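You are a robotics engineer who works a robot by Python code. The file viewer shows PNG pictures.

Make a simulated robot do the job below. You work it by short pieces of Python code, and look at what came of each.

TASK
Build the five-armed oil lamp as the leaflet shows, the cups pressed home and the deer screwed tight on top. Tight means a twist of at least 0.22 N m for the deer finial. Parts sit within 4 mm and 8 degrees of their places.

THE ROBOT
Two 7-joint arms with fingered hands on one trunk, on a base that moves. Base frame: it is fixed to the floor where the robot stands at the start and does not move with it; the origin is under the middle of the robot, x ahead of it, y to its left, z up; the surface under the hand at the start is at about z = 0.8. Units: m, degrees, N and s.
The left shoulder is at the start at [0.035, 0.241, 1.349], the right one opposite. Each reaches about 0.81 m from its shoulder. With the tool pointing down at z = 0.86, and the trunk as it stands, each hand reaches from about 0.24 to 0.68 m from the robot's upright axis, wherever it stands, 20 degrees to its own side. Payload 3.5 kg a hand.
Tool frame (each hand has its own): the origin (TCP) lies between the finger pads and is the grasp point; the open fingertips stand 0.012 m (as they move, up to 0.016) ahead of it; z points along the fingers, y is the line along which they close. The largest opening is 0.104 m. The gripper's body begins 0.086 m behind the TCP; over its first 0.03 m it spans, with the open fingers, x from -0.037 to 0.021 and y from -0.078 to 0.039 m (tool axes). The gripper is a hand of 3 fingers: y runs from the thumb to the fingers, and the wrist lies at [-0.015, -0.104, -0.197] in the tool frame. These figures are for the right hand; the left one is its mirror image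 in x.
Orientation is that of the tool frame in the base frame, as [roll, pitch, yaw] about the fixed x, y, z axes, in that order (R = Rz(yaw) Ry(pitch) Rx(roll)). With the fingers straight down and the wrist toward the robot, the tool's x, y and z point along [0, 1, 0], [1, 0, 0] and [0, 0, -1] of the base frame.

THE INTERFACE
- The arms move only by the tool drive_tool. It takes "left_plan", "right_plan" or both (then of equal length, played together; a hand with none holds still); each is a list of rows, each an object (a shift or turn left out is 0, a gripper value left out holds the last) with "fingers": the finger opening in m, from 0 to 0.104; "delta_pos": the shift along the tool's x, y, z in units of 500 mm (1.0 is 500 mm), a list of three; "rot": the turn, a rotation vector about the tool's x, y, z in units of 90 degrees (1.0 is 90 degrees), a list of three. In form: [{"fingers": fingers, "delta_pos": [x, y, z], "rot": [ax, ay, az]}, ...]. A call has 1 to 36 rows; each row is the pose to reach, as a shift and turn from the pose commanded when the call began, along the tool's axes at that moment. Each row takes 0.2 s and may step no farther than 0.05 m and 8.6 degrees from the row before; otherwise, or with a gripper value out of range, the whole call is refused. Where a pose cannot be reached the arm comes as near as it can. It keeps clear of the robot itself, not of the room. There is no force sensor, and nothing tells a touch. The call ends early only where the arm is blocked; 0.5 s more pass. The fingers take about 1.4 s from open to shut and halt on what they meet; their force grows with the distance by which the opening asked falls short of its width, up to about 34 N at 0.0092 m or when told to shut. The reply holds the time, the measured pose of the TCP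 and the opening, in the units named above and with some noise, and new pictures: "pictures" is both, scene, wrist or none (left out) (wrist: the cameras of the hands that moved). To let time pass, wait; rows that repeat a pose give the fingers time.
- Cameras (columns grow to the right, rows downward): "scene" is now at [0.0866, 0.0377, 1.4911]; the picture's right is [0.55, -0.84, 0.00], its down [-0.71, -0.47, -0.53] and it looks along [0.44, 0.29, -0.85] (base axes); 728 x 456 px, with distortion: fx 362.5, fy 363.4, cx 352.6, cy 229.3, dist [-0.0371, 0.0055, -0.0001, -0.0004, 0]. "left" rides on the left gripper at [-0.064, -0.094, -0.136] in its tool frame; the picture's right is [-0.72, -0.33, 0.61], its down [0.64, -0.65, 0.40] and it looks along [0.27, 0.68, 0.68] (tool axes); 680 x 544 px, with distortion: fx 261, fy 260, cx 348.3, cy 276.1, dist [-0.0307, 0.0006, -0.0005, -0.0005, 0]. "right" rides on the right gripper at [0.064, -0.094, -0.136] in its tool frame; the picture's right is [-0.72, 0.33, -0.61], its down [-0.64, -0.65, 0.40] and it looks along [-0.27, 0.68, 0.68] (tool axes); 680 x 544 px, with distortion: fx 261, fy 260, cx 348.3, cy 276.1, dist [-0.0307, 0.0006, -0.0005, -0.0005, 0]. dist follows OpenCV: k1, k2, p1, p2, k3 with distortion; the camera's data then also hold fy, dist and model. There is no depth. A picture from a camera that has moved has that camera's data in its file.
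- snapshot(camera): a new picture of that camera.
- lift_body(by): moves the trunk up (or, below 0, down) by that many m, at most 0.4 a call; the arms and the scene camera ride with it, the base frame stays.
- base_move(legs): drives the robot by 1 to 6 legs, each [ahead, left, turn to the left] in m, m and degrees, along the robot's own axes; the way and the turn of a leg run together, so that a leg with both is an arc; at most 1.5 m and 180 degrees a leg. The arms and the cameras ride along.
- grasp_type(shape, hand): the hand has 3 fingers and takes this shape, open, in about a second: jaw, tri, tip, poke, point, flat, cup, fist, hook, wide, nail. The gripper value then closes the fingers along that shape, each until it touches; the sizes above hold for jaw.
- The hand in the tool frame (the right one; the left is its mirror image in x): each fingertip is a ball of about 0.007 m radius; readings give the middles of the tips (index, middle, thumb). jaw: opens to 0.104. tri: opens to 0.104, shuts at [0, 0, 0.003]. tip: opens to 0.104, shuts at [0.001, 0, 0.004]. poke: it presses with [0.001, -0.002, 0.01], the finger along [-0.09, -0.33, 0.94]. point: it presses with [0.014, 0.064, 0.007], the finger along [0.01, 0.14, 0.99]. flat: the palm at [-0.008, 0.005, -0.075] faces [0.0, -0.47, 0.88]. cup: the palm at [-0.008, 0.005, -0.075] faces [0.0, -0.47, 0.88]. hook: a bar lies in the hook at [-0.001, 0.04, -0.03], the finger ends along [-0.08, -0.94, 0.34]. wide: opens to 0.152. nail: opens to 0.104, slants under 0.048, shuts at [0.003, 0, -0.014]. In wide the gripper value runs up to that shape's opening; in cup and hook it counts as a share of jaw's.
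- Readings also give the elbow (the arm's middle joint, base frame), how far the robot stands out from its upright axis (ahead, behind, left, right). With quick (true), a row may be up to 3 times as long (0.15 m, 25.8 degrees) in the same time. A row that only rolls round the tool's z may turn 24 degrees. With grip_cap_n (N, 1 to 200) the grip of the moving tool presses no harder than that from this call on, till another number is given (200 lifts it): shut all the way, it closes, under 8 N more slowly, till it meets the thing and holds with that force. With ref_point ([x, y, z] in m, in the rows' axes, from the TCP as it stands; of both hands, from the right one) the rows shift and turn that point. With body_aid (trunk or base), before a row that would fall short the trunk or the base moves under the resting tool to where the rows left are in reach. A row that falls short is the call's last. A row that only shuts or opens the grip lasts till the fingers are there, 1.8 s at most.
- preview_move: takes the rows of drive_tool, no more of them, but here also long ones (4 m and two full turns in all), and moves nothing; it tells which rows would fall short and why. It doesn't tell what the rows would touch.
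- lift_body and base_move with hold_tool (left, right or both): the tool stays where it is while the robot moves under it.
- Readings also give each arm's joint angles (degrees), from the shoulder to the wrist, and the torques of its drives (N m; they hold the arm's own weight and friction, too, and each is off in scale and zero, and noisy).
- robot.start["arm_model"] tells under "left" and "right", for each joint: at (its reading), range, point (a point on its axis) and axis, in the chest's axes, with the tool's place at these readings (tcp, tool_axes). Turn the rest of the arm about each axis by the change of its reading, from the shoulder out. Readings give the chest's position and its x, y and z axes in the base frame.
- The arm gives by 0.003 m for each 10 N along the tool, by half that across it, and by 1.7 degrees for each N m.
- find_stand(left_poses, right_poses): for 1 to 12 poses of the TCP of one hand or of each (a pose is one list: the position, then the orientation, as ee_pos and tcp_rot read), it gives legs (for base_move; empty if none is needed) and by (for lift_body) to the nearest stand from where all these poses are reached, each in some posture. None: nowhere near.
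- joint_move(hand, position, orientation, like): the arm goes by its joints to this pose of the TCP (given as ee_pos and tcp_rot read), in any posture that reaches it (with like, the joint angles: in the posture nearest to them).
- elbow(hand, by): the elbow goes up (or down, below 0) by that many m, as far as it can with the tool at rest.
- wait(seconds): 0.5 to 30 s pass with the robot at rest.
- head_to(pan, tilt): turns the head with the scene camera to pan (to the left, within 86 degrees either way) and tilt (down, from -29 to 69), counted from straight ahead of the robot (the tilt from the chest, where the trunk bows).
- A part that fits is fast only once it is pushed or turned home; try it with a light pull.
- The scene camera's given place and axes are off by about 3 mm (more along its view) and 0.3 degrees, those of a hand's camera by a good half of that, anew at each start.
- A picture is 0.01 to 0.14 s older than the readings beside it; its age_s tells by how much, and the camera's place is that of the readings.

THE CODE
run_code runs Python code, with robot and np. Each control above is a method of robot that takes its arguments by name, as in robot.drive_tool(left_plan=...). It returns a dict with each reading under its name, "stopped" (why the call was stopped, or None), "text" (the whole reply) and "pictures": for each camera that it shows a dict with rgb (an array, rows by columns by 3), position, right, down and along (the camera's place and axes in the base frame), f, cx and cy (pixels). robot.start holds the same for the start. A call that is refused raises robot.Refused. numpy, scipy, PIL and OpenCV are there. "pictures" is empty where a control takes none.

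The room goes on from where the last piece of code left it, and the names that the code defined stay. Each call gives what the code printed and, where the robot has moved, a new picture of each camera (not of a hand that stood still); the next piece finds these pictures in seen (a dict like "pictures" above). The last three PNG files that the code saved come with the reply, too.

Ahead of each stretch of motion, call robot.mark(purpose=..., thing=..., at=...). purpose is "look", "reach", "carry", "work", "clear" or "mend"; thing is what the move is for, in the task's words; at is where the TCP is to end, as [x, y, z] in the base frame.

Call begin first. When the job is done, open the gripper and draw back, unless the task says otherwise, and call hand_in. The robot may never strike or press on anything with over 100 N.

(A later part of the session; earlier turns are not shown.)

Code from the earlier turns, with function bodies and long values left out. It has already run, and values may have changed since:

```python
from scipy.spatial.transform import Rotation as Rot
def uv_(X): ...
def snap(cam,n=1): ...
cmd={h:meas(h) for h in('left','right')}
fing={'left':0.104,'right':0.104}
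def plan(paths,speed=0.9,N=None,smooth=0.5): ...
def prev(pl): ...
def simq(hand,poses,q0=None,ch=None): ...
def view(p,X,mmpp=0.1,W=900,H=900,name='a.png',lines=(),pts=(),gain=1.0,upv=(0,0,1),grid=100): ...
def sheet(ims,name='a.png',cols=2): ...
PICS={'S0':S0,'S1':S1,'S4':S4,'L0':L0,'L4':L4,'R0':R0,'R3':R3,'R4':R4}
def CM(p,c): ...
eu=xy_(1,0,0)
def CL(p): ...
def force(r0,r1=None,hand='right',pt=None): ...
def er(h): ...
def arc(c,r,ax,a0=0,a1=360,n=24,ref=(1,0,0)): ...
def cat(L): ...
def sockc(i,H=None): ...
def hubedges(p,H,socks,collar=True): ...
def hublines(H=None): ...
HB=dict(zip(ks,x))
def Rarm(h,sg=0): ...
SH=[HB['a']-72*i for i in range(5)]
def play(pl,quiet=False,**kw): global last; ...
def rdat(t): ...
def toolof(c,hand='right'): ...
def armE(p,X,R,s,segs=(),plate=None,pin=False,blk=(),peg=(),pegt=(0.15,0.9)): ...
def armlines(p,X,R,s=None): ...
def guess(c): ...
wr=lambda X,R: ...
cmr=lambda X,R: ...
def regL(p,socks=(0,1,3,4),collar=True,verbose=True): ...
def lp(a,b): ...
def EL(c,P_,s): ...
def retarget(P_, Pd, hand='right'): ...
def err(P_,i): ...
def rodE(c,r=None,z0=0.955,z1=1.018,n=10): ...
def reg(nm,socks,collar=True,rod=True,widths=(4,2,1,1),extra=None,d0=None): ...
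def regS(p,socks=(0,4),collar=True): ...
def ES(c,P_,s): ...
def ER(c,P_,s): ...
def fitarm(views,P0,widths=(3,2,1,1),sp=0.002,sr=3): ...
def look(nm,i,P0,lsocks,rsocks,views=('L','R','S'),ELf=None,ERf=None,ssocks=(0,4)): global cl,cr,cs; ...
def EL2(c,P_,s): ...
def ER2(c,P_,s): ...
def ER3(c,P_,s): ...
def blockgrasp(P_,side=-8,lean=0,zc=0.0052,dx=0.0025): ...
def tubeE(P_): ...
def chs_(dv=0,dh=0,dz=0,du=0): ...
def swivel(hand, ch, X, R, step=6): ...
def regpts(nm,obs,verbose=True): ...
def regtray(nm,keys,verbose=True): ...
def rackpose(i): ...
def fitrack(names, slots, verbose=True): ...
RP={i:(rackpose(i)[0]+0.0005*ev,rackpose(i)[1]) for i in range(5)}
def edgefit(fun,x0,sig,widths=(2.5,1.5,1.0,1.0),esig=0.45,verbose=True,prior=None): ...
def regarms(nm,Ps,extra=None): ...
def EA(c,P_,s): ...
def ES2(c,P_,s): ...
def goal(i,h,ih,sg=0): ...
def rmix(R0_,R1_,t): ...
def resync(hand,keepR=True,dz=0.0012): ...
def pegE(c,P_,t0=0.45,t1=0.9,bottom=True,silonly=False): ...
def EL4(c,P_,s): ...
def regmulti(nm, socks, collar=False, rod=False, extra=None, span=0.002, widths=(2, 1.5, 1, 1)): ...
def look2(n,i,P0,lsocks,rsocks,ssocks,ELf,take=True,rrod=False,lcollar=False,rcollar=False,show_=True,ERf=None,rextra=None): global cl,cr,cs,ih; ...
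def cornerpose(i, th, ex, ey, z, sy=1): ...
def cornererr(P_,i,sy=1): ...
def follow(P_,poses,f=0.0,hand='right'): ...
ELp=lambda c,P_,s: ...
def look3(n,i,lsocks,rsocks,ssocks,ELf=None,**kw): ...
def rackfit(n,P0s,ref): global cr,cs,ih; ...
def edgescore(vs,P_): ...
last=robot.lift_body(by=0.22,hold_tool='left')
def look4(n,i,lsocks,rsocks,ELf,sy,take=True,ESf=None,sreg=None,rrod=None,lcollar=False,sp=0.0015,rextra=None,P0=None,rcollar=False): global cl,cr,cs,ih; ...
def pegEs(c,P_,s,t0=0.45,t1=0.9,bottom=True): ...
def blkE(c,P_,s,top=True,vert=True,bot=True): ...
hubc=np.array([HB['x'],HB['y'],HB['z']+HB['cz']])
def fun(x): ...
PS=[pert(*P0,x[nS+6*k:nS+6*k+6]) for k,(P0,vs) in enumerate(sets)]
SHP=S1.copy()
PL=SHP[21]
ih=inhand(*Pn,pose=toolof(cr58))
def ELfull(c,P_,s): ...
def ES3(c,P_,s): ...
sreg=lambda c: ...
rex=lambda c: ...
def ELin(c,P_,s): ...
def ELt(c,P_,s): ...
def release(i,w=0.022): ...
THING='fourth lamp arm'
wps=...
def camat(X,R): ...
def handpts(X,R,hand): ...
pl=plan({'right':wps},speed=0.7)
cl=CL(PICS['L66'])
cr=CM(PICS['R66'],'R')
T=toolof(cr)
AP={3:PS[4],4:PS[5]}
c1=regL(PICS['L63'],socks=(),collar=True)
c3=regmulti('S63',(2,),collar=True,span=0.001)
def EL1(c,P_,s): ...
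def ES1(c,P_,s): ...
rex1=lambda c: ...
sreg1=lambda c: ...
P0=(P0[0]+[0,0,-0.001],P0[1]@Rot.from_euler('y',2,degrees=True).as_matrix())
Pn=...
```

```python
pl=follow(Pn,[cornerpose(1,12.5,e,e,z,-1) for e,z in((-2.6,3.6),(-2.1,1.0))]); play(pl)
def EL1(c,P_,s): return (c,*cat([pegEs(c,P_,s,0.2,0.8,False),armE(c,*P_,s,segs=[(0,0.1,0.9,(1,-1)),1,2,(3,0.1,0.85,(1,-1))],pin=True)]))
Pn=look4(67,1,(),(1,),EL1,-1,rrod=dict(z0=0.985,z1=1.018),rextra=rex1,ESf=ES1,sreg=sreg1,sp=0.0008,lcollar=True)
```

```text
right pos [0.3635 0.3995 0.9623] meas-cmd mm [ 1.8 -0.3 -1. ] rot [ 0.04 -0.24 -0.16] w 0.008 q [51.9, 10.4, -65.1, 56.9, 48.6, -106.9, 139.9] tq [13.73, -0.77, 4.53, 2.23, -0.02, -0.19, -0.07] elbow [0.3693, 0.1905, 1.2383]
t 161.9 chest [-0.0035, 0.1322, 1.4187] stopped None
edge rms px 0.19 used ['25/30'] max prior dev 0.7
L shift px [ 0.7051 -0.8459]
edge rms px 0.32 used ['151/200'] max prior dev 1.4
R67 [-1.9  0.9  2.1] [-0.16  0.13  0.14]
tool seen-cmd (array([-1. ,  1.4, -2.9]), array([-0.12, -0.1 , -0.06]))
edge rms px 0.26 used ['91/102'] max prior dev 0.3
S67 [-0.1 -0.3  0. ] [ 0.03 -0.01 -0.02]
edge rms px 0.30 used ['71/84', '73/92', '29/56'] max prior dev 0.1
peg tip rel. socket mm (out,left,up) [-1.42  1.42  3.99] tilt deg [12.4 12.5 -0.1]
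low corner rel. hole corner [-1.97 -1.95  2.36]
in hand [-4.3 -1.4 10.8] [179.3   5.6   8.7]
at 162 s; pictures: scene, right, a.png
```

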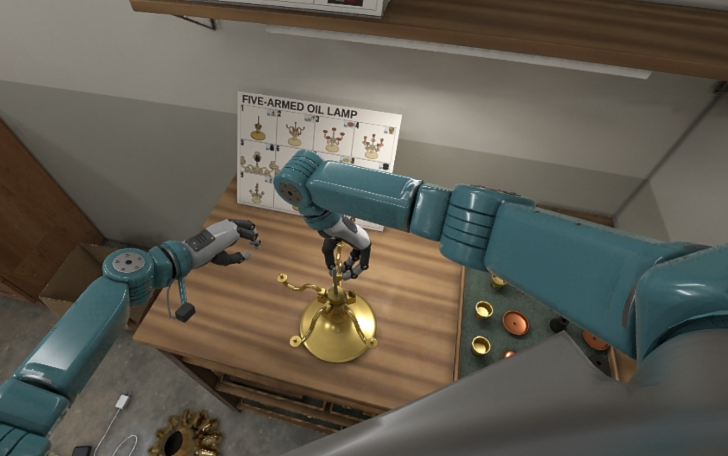

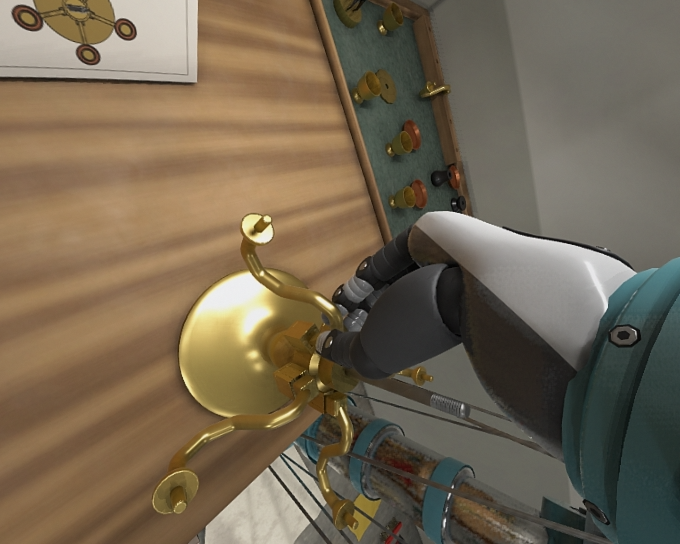

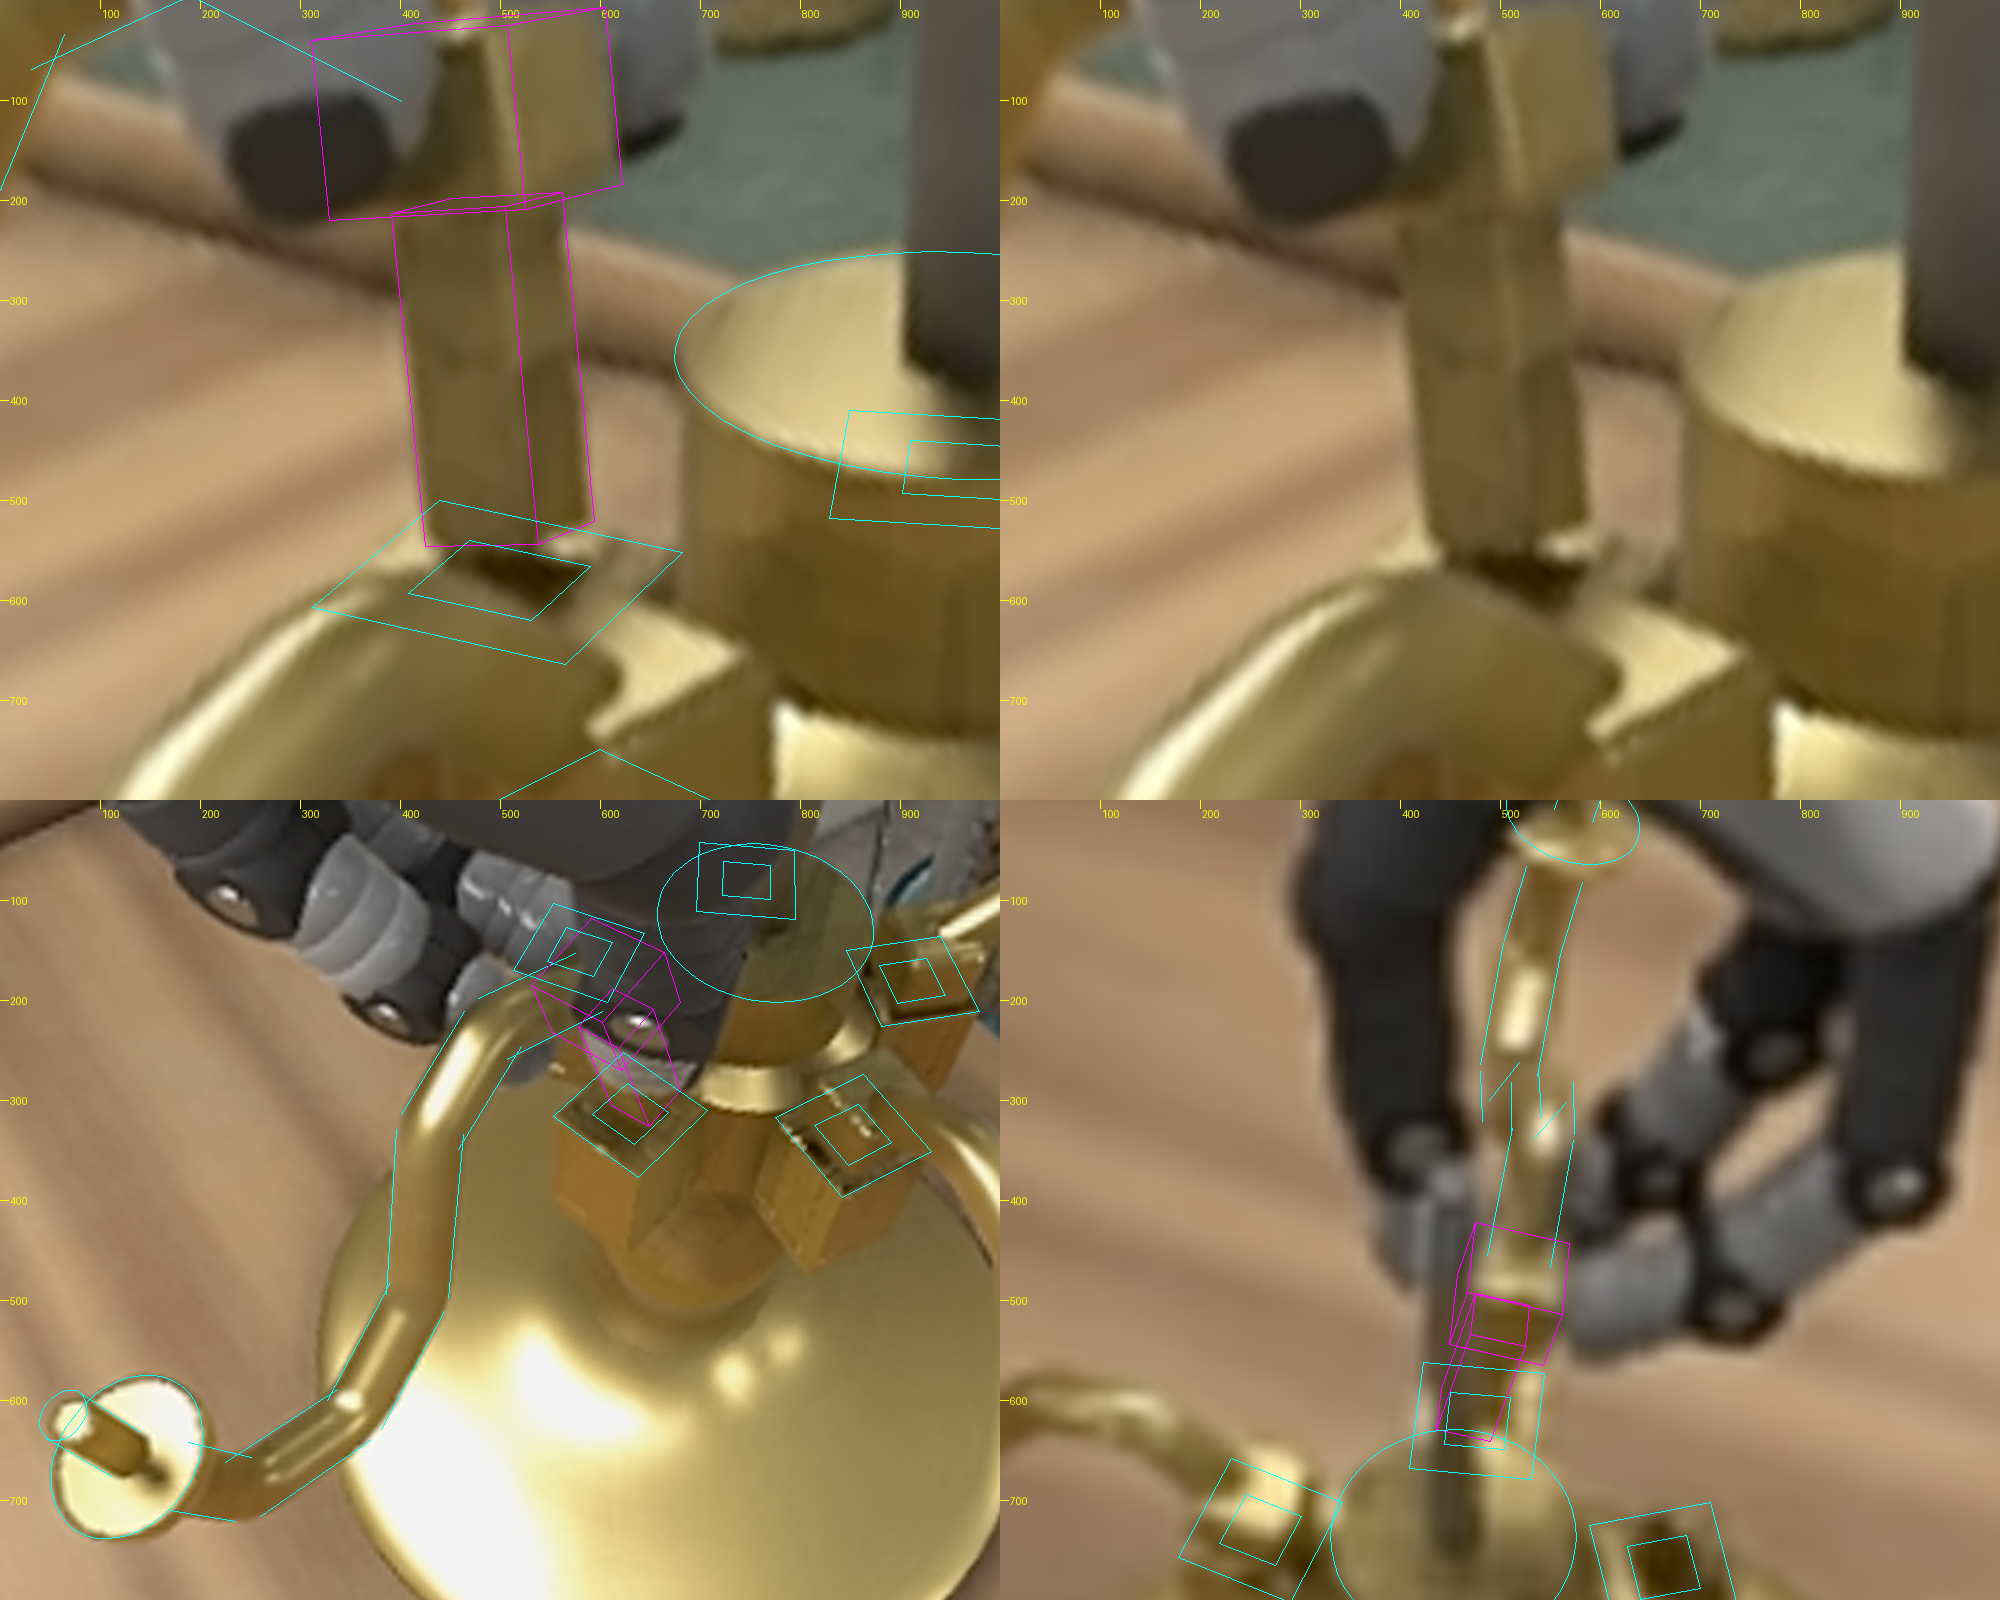

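```python
r0=last; ihfree=ih
ps=[cornerpose(1,12.3,e,e,z,-1) for e,z in((-1.9,0.4),(-1.6,-1.2),(-0.4,-2.0),(0.5,-2.9),(0.5,-3.9))]
pl=follow(Pn,ps); play(pl); print(force(r0)[0])
def EL1(c,P_,s): return (c,*cat([pegEs(c,P_,s,0.15,0.65,False),armE(c,*P_,s,segs=[(0,0.1,0.9,(1,-1)),1,2,(3,0.1,0.85,(1,-1))],pin=True)]))
Pn=look4(68,1,(),(1,),EL1,-1,rrod=dict(z0=0.985,z1=1.018),rextra=rex1,ESf=ES1,sreg=sreg1,sp=0.0008,lcollar=True)
```

```text
right pos [0.3639 0.3985 0.9557] meas-cmd mm [ 0.1 -0.8 -1.3] rot [ 0.08  0.08 -0.15] w 0.008 q [51.6, 10.3, -65.2, 55.7, 48.2, -105.8, 139.2] tq [12.31, 0.16, 4.02, 1.71, -0.26, -0.31, -0.07] elbow [0.365, 0.19, 1.236]
t 163.2 chest [-0.0036, 0.1322, 1.4187] stopped None
[-0.9832  1.1659  2.3565]
edge rms px 0.23 used ['25/30'] max prior dev 0.7
L shift px [ 0.5029 -0.7891]
edge rms px 0.32 used ['156/200'] max prior dev 1.2
R68 [-1.5  1.7  1.1] [-0.13  0.07  0.03]
tool seen-cmd (array([-0.9,  1.4, -2.3]), array([-0.04,  0.27, -0.14]))
edge rms px 0.27 used ['94/102'] max prior dev 0.4
S68 [ 0.  -0.4 -0.6] [ 0.04 -0.01 -0.02]
edge rms px 0.29 used ['71/84', '78/92', '35/56'] max prior dev 0.8
peg tip rel. socket mm (out,left,up) [-0.91  0.52 -1.45] tilt deg [14.8 14.2  0.1]
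low corner rel. hole corner [-1.49 -1.13 -3.34]
in hand [-4.8 -1.4 11. ] [-178.5    3.9    8.4]
at 163 s; pictures: scene, right, a.png
```

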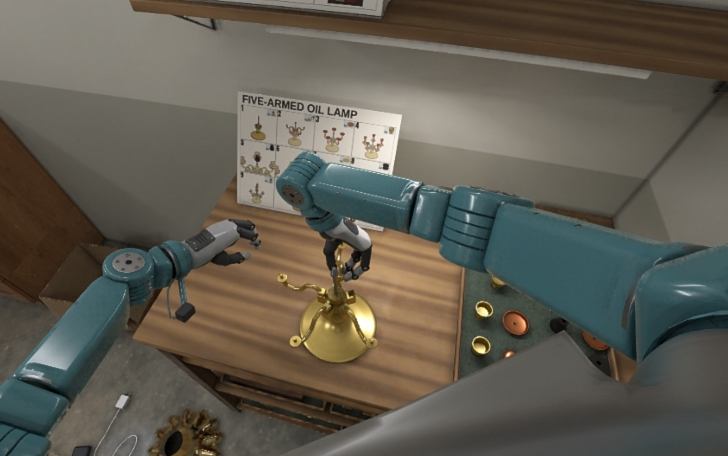

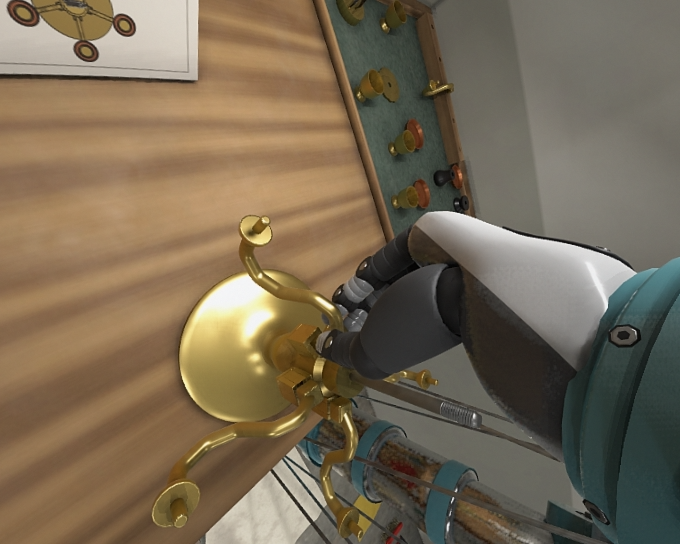

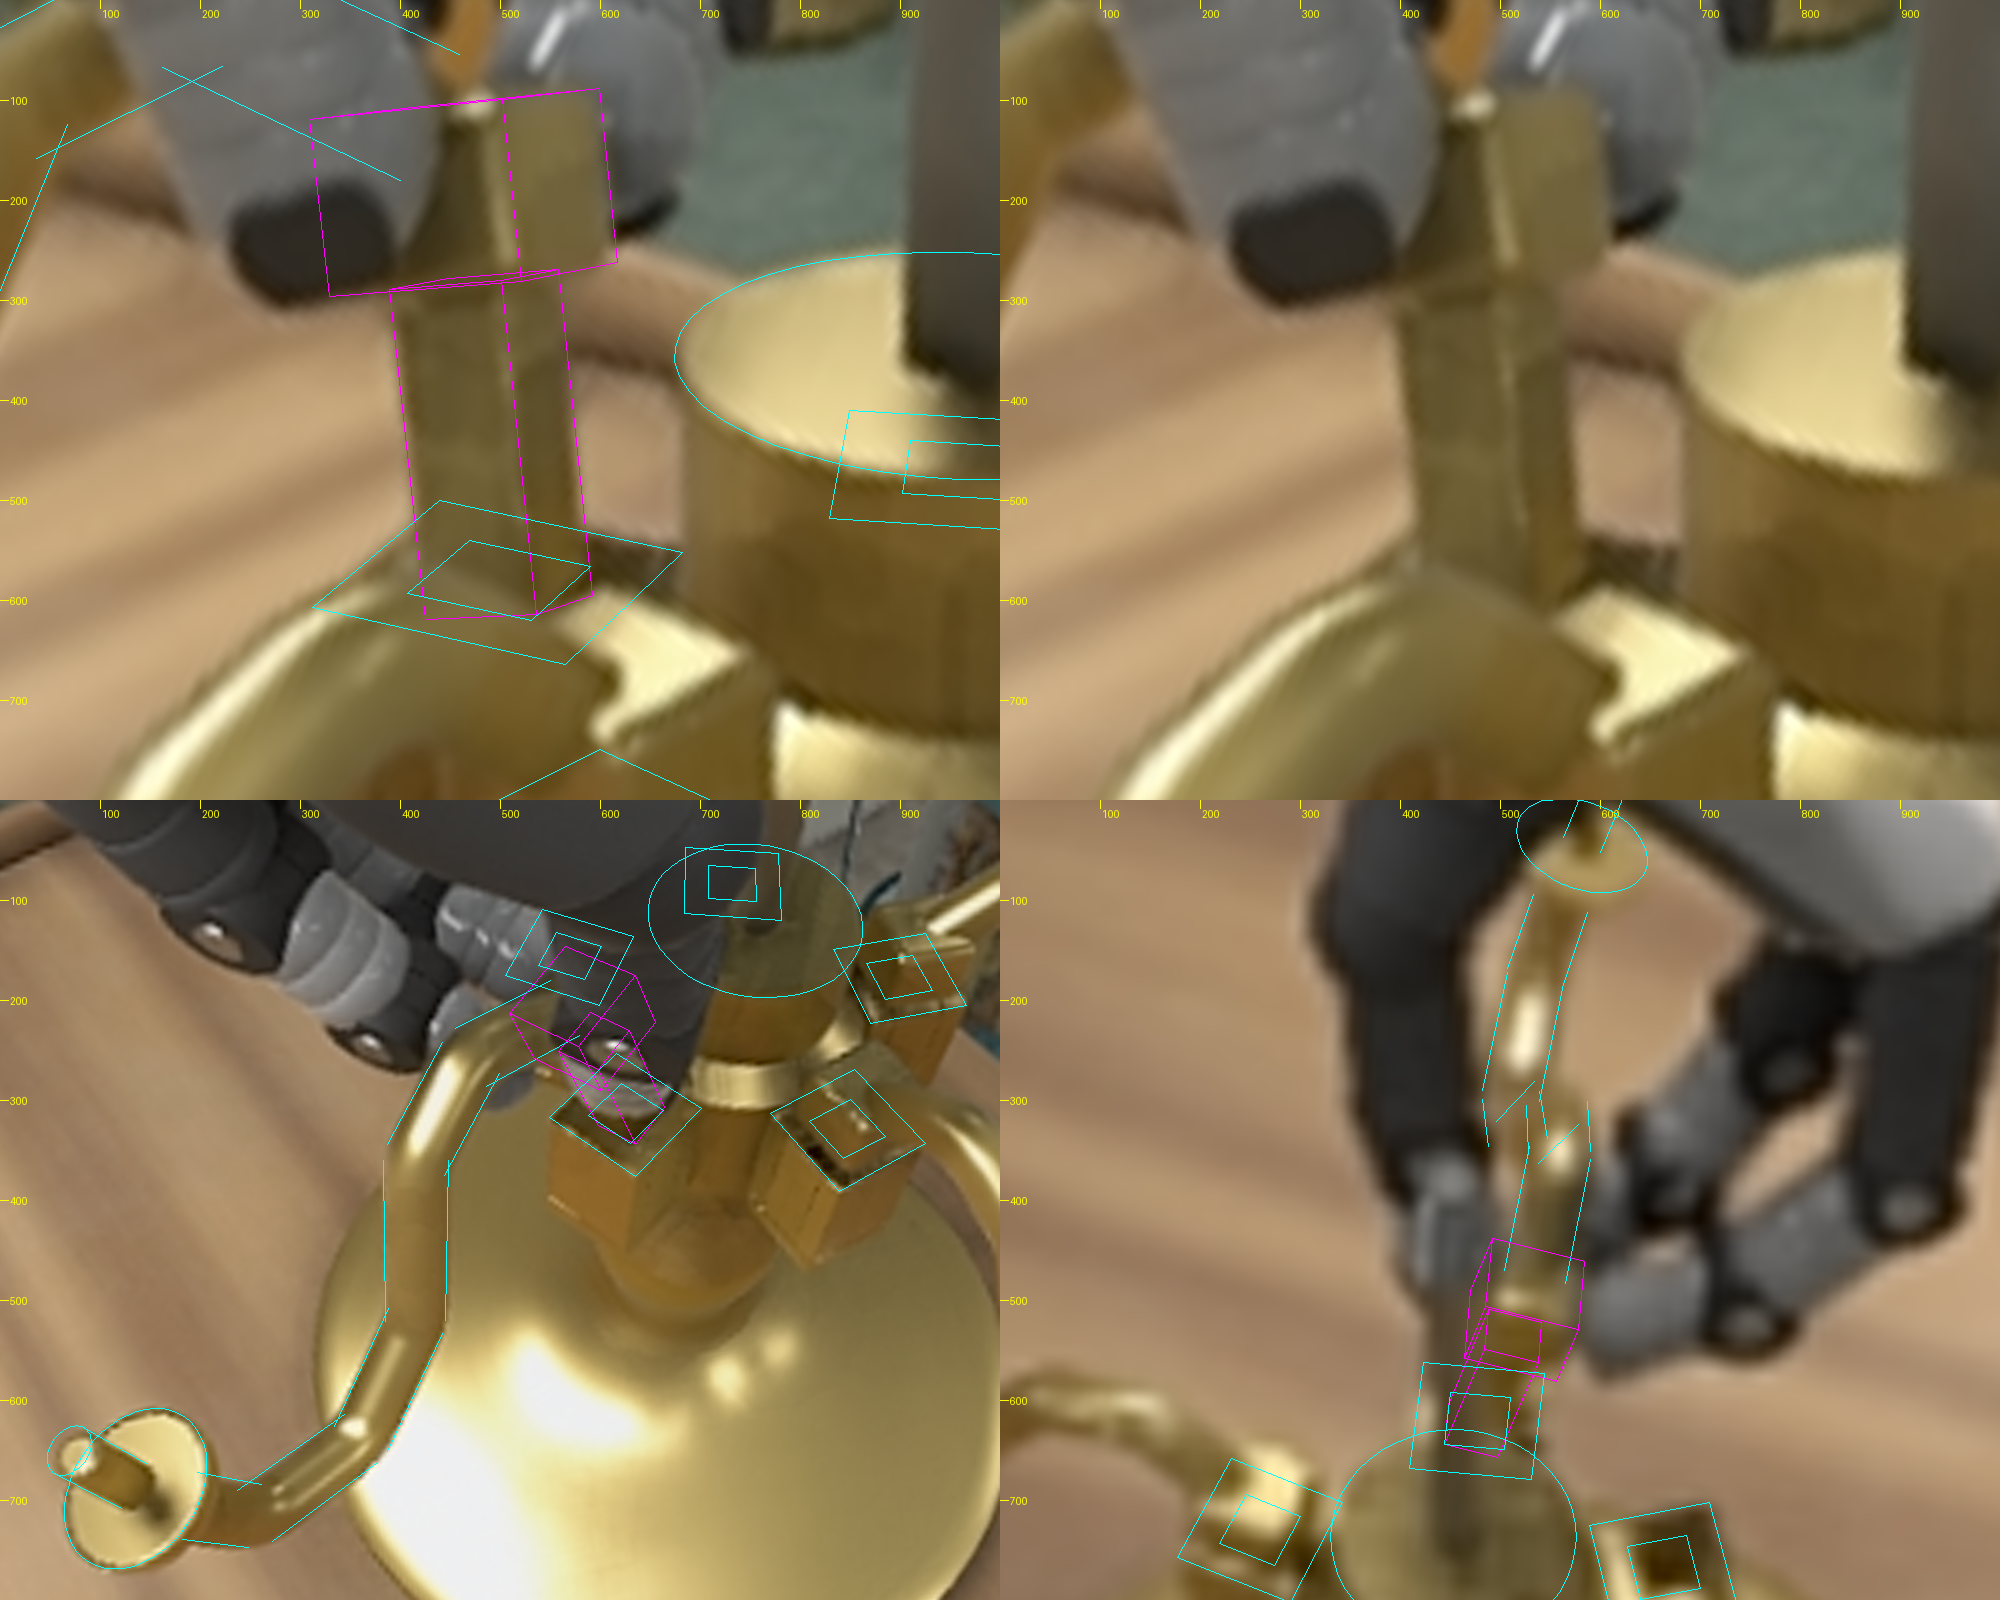

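```python
def straighten(i,Pn,sy,zs=(10,12.5,15)):
    T=toolof(cr); P0=(T[0]+T[1]@ihfree[0],T[1]@ihfree[1]); Pm=(Pn[0]*0.5+P0[0]*0.5,rmix(Pn[1],P0[1],0.5)); cornererr(Pm,i,sy)
    ps=[cornerpose(i,th,e,e,z,sy) for th,e,z in((11,0.0,-4.0),(8,-0.1,-4.8),(4.5,-0.3,-5.8),(1.8,-0.45,-7.5))]+[(sockc(i)+[0,0,PL-z/1000],Rarm(SH[i],1.2)) for z in zs]
    return follow(Pm,ps)
pl=straighten(1,Pn,-1); r=prev(pl)
if 'every row' in r['text']:
    play(pl); print(force(r0)[0])
    def EL1b(c,P_,s): return (c,*armE(c,*P_,s,segs=[(0,0.1,0.9,(1,-1)),1,2,(3,0.1,0.6,(1,-1))],pin=True))
    rex1b=lambda c:tubeE(AP[0])(c)+[armE(c,*AP[4],SHP,segs=[2,3,4])]
    Pn=look4(69,1,(),(),EL1b,-1,rextra=rex1b,sp=0.0008,lcollar=True)
```

```text
low corner rel. hole corner [-0.95 -0.75 -3.33]
7 rows; every row is in reach
right fingertips at the last pose, as now bent (base frame): [[0.363, 0.401, 0.941], [0.352, 0.387, 0.944], [0.347, 0.411, 0.944]]
right pos [0.353  0.4028 0.9453] meas-cmd mm [-1.2  0.7 -1.6] rot [ 0.04  0.08 -0.1 ] w 0.0068 q [52.2, 0.0, -73.5, 47.1, 37.5, -109.3, 149.1] tq [11.77, -1.48, 3.78, 2.26, -0.03, -0.49, -0.08] elbow [0.3204, 0.2216, 1.2376]
t 165.1 chest [-0.0033, 0.1322, 1.4187] stopped None
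[-0.2207  1.5957  0.5127]
edge rms px 0.21 used ['23/30'] max prior dev 0.7
L shift px [ 0.6864 -0.7547]
edge rms px 0.24 used ['65/104'] max prior dev 1.1
R69 [-0.9  0.9  1.3] [-0.09 -0.02  0.13]
tool seen-cmd (array([-1. ,  1.1, -2.9]), array([ 0.1 , -0.07, -0.24]))
edge rms px 0.33 used ['56/60', '78/92'] max prior dev 0.6
peg tip rel. socket mm (out,left,up) [ -0.89   0.07 -15.86] tilt deg [0.1 0.2 0.4]
low corner rel. hole corner [ -1.22  -0.45 -15.89]
in hand [-4.7 -1.  11.5] [-179.4    5.4    8.1]
at 165 s; pictures: scene, right, a.png
```

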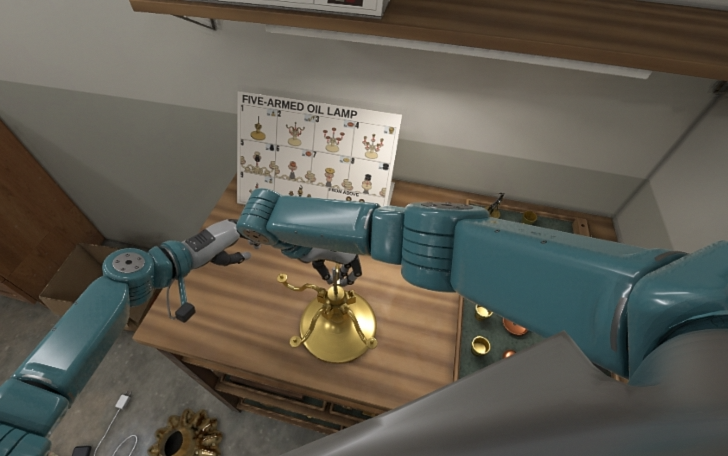

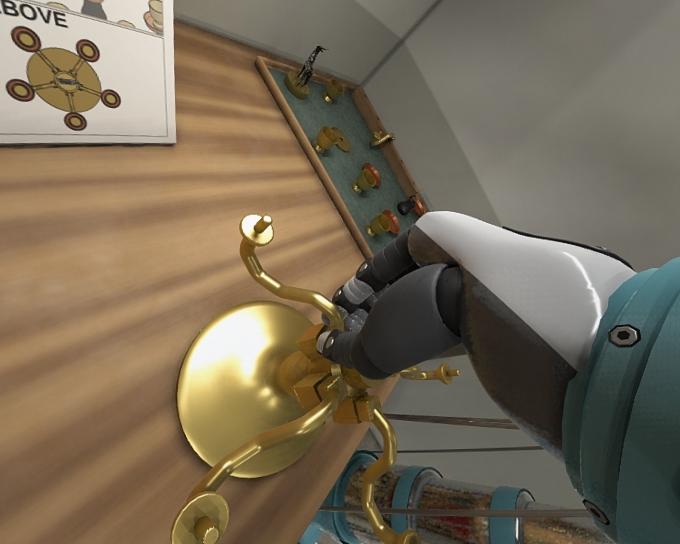

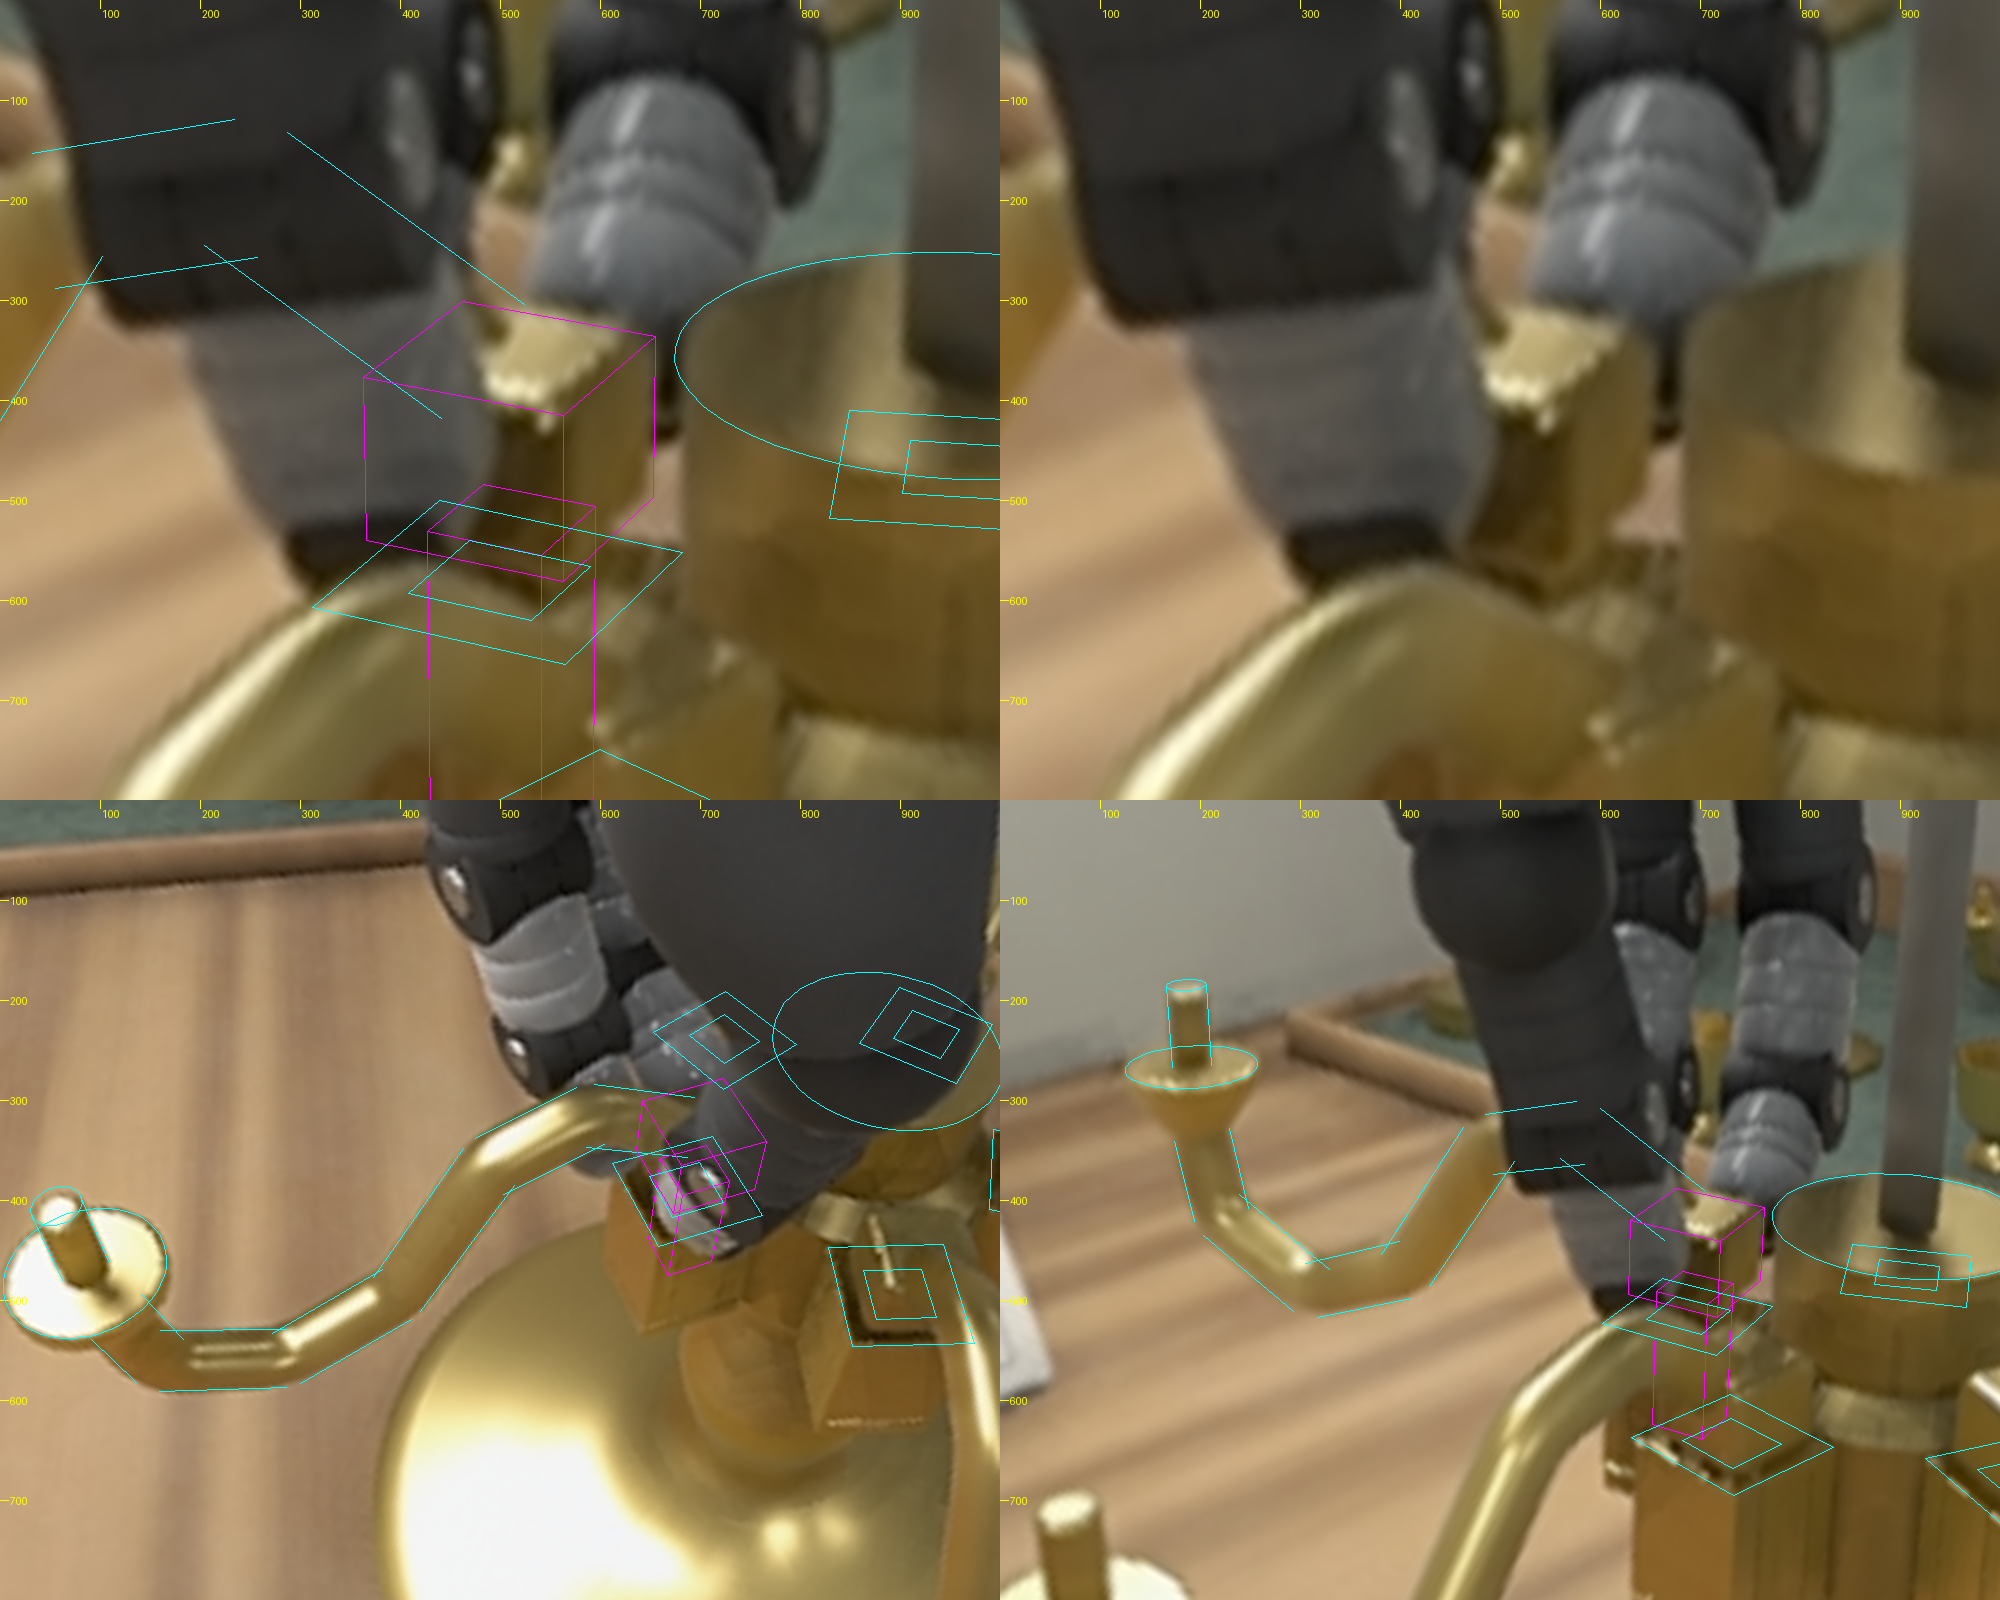

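```python
robot.mark(purpose='work',thing=THING,at=(cmd['right'][0]+[0,0,-0.007]).tolist())
r1=last; X,R=cmd['right']
play(plan({'right':[(X+[0,0,-0.007]+0.0005*er(SH[1]),R,0)]},N=2)); print(force(r1)[0])
Pn=look4(70,1,(),(),EL1b,-1,rextra=rex1b,sp=0.0008,lcollar=True)
XG,RG=blockgrasp(RP[2],side=-5.5,lean=3,zc=0.007)
X,R=cmd['right']; o=er(SH[1]); fs=fing['right']; fing['right']=0.022
wps=[(X+[0,0,0.035]+0.004*o,R,0.022),(X+[0,0,0.06]+0.03*o,rmix(R,RG,0.03),0.024),(np.array([0.48,0.36,1.01]),rmix(R,RG,0.3),0.026),(np.array([0.63,0.17,1.0]),rmix(R,RG,0.75),0.026),(XG+[0,0,0.12]-0.02*eu,RG,0.026)]
pl=plan({'right':wps},speed=0.9,smooth=0.4); fing['right']=fs; r=prev(pl)
for (q,e,el),p in list(zip(simq('right',pl['right']),pl['right']))[::2]: print(p[0],q.round(0),e,uv_(el))
```

```text
right pos [0.3551 0.4037 0.9406] meas-cmd mm [0.5 1.3 0.7] rot [-0.1   0.09 -0.09] w 0.0068 q [52.2, -1.0, -73.6, 44.6, 37.2, -108.0, 148.3] tq [10.52, -1.38, 3.34, 1.74, -0.07, 0.39, -0.06] elbow [0.3151, 0.2235, 1.2364]
t 166.1 chest [-0.0038, 0.1318, 1.4187] stopped None
[-0.9567 -1.8255  5.8019]
edge rms px 0.24 used ['22/30'] max prior dev 0.3
L shift px [-0.1507 -0.3427]
edge rms px 0.26 used ['68/104'] max prior dev 1.1
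R70 [-0.9  0.   1.6] [-0.05 -0.05  0.13]
tool seen-cmd (array([-0.7,  1.4, -0.6]), array([-0.02,  0.06, -0.17]))
edge rms px 0.35 used ['52/60', '77/92'] max prior dev 1.0
peg tip rel. socket mm (out,left,up) [ -0.86  -0.11 -19.73] tilt deg [0.4 0.7 0.1]
low corner rel. hole corner [ -1.21  -0.25 -19.81]
in hand [-5.5 -0.7 10.7] [-179.     5.1    8.5]
18 rows; every row is in reach
right fingertips at the last pose, as now bent (base frame): [[0.749, -0.049, 0.963], [0.758, -0.064, 0.967], [0.733, -0.062, 0.965]]
[0.3562 0.4034 0.9504] [  53.    0.  -73.   47.   38. -110.  148.] 0 [0.3767 0.105  1.2379]
[0.3968 0.4069 1.0003] [  57.    7.  -73.   57.   39. -115.  142.] 0 [0.4095 0.0842 1.2572]
[0.4699 0.3642 1.0086] [  58.   23.  -77.   73.   37. -111.  130.] 0 [0.448  0.0104 1.2649]
[0.5266 0.301  1.0069] [  56.   40.  -80.   88.   35. -103.  121.] 0 [ 0.4643 -0.0747  1.2789]
[0.5793 0.2342 1.0034] [ 54.  55. -83.  97.  31. -91. 111.] 0 [ 0.4596 -0.1535  1.3039]
[0.6304 0.1663 0.999 ] [ 52.  69. -85.  99.  27. -73. 102.] 0 [ 0.4399 -0.2166  1.3345]
[0.6695 0.0913 0.989 ] [ 48.  79. -87.  96.  24. -55.  97.] 0 [ 0.4159 -0.258   1.361 ]
[0.7075 0.0157 0.9784] [ 43.  85. -91.  87.  21. -35.  95.] 0 [ 0.3989 -0.2792  1.3783]
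[ 0.7388 -0.0466  0.9697] [ 39.  86. -93.  74.  15. -18.  98.] 0 [ 0.3939 -0.2836  1.3785]
at 166 s; pictures: scene, right, a.png
```

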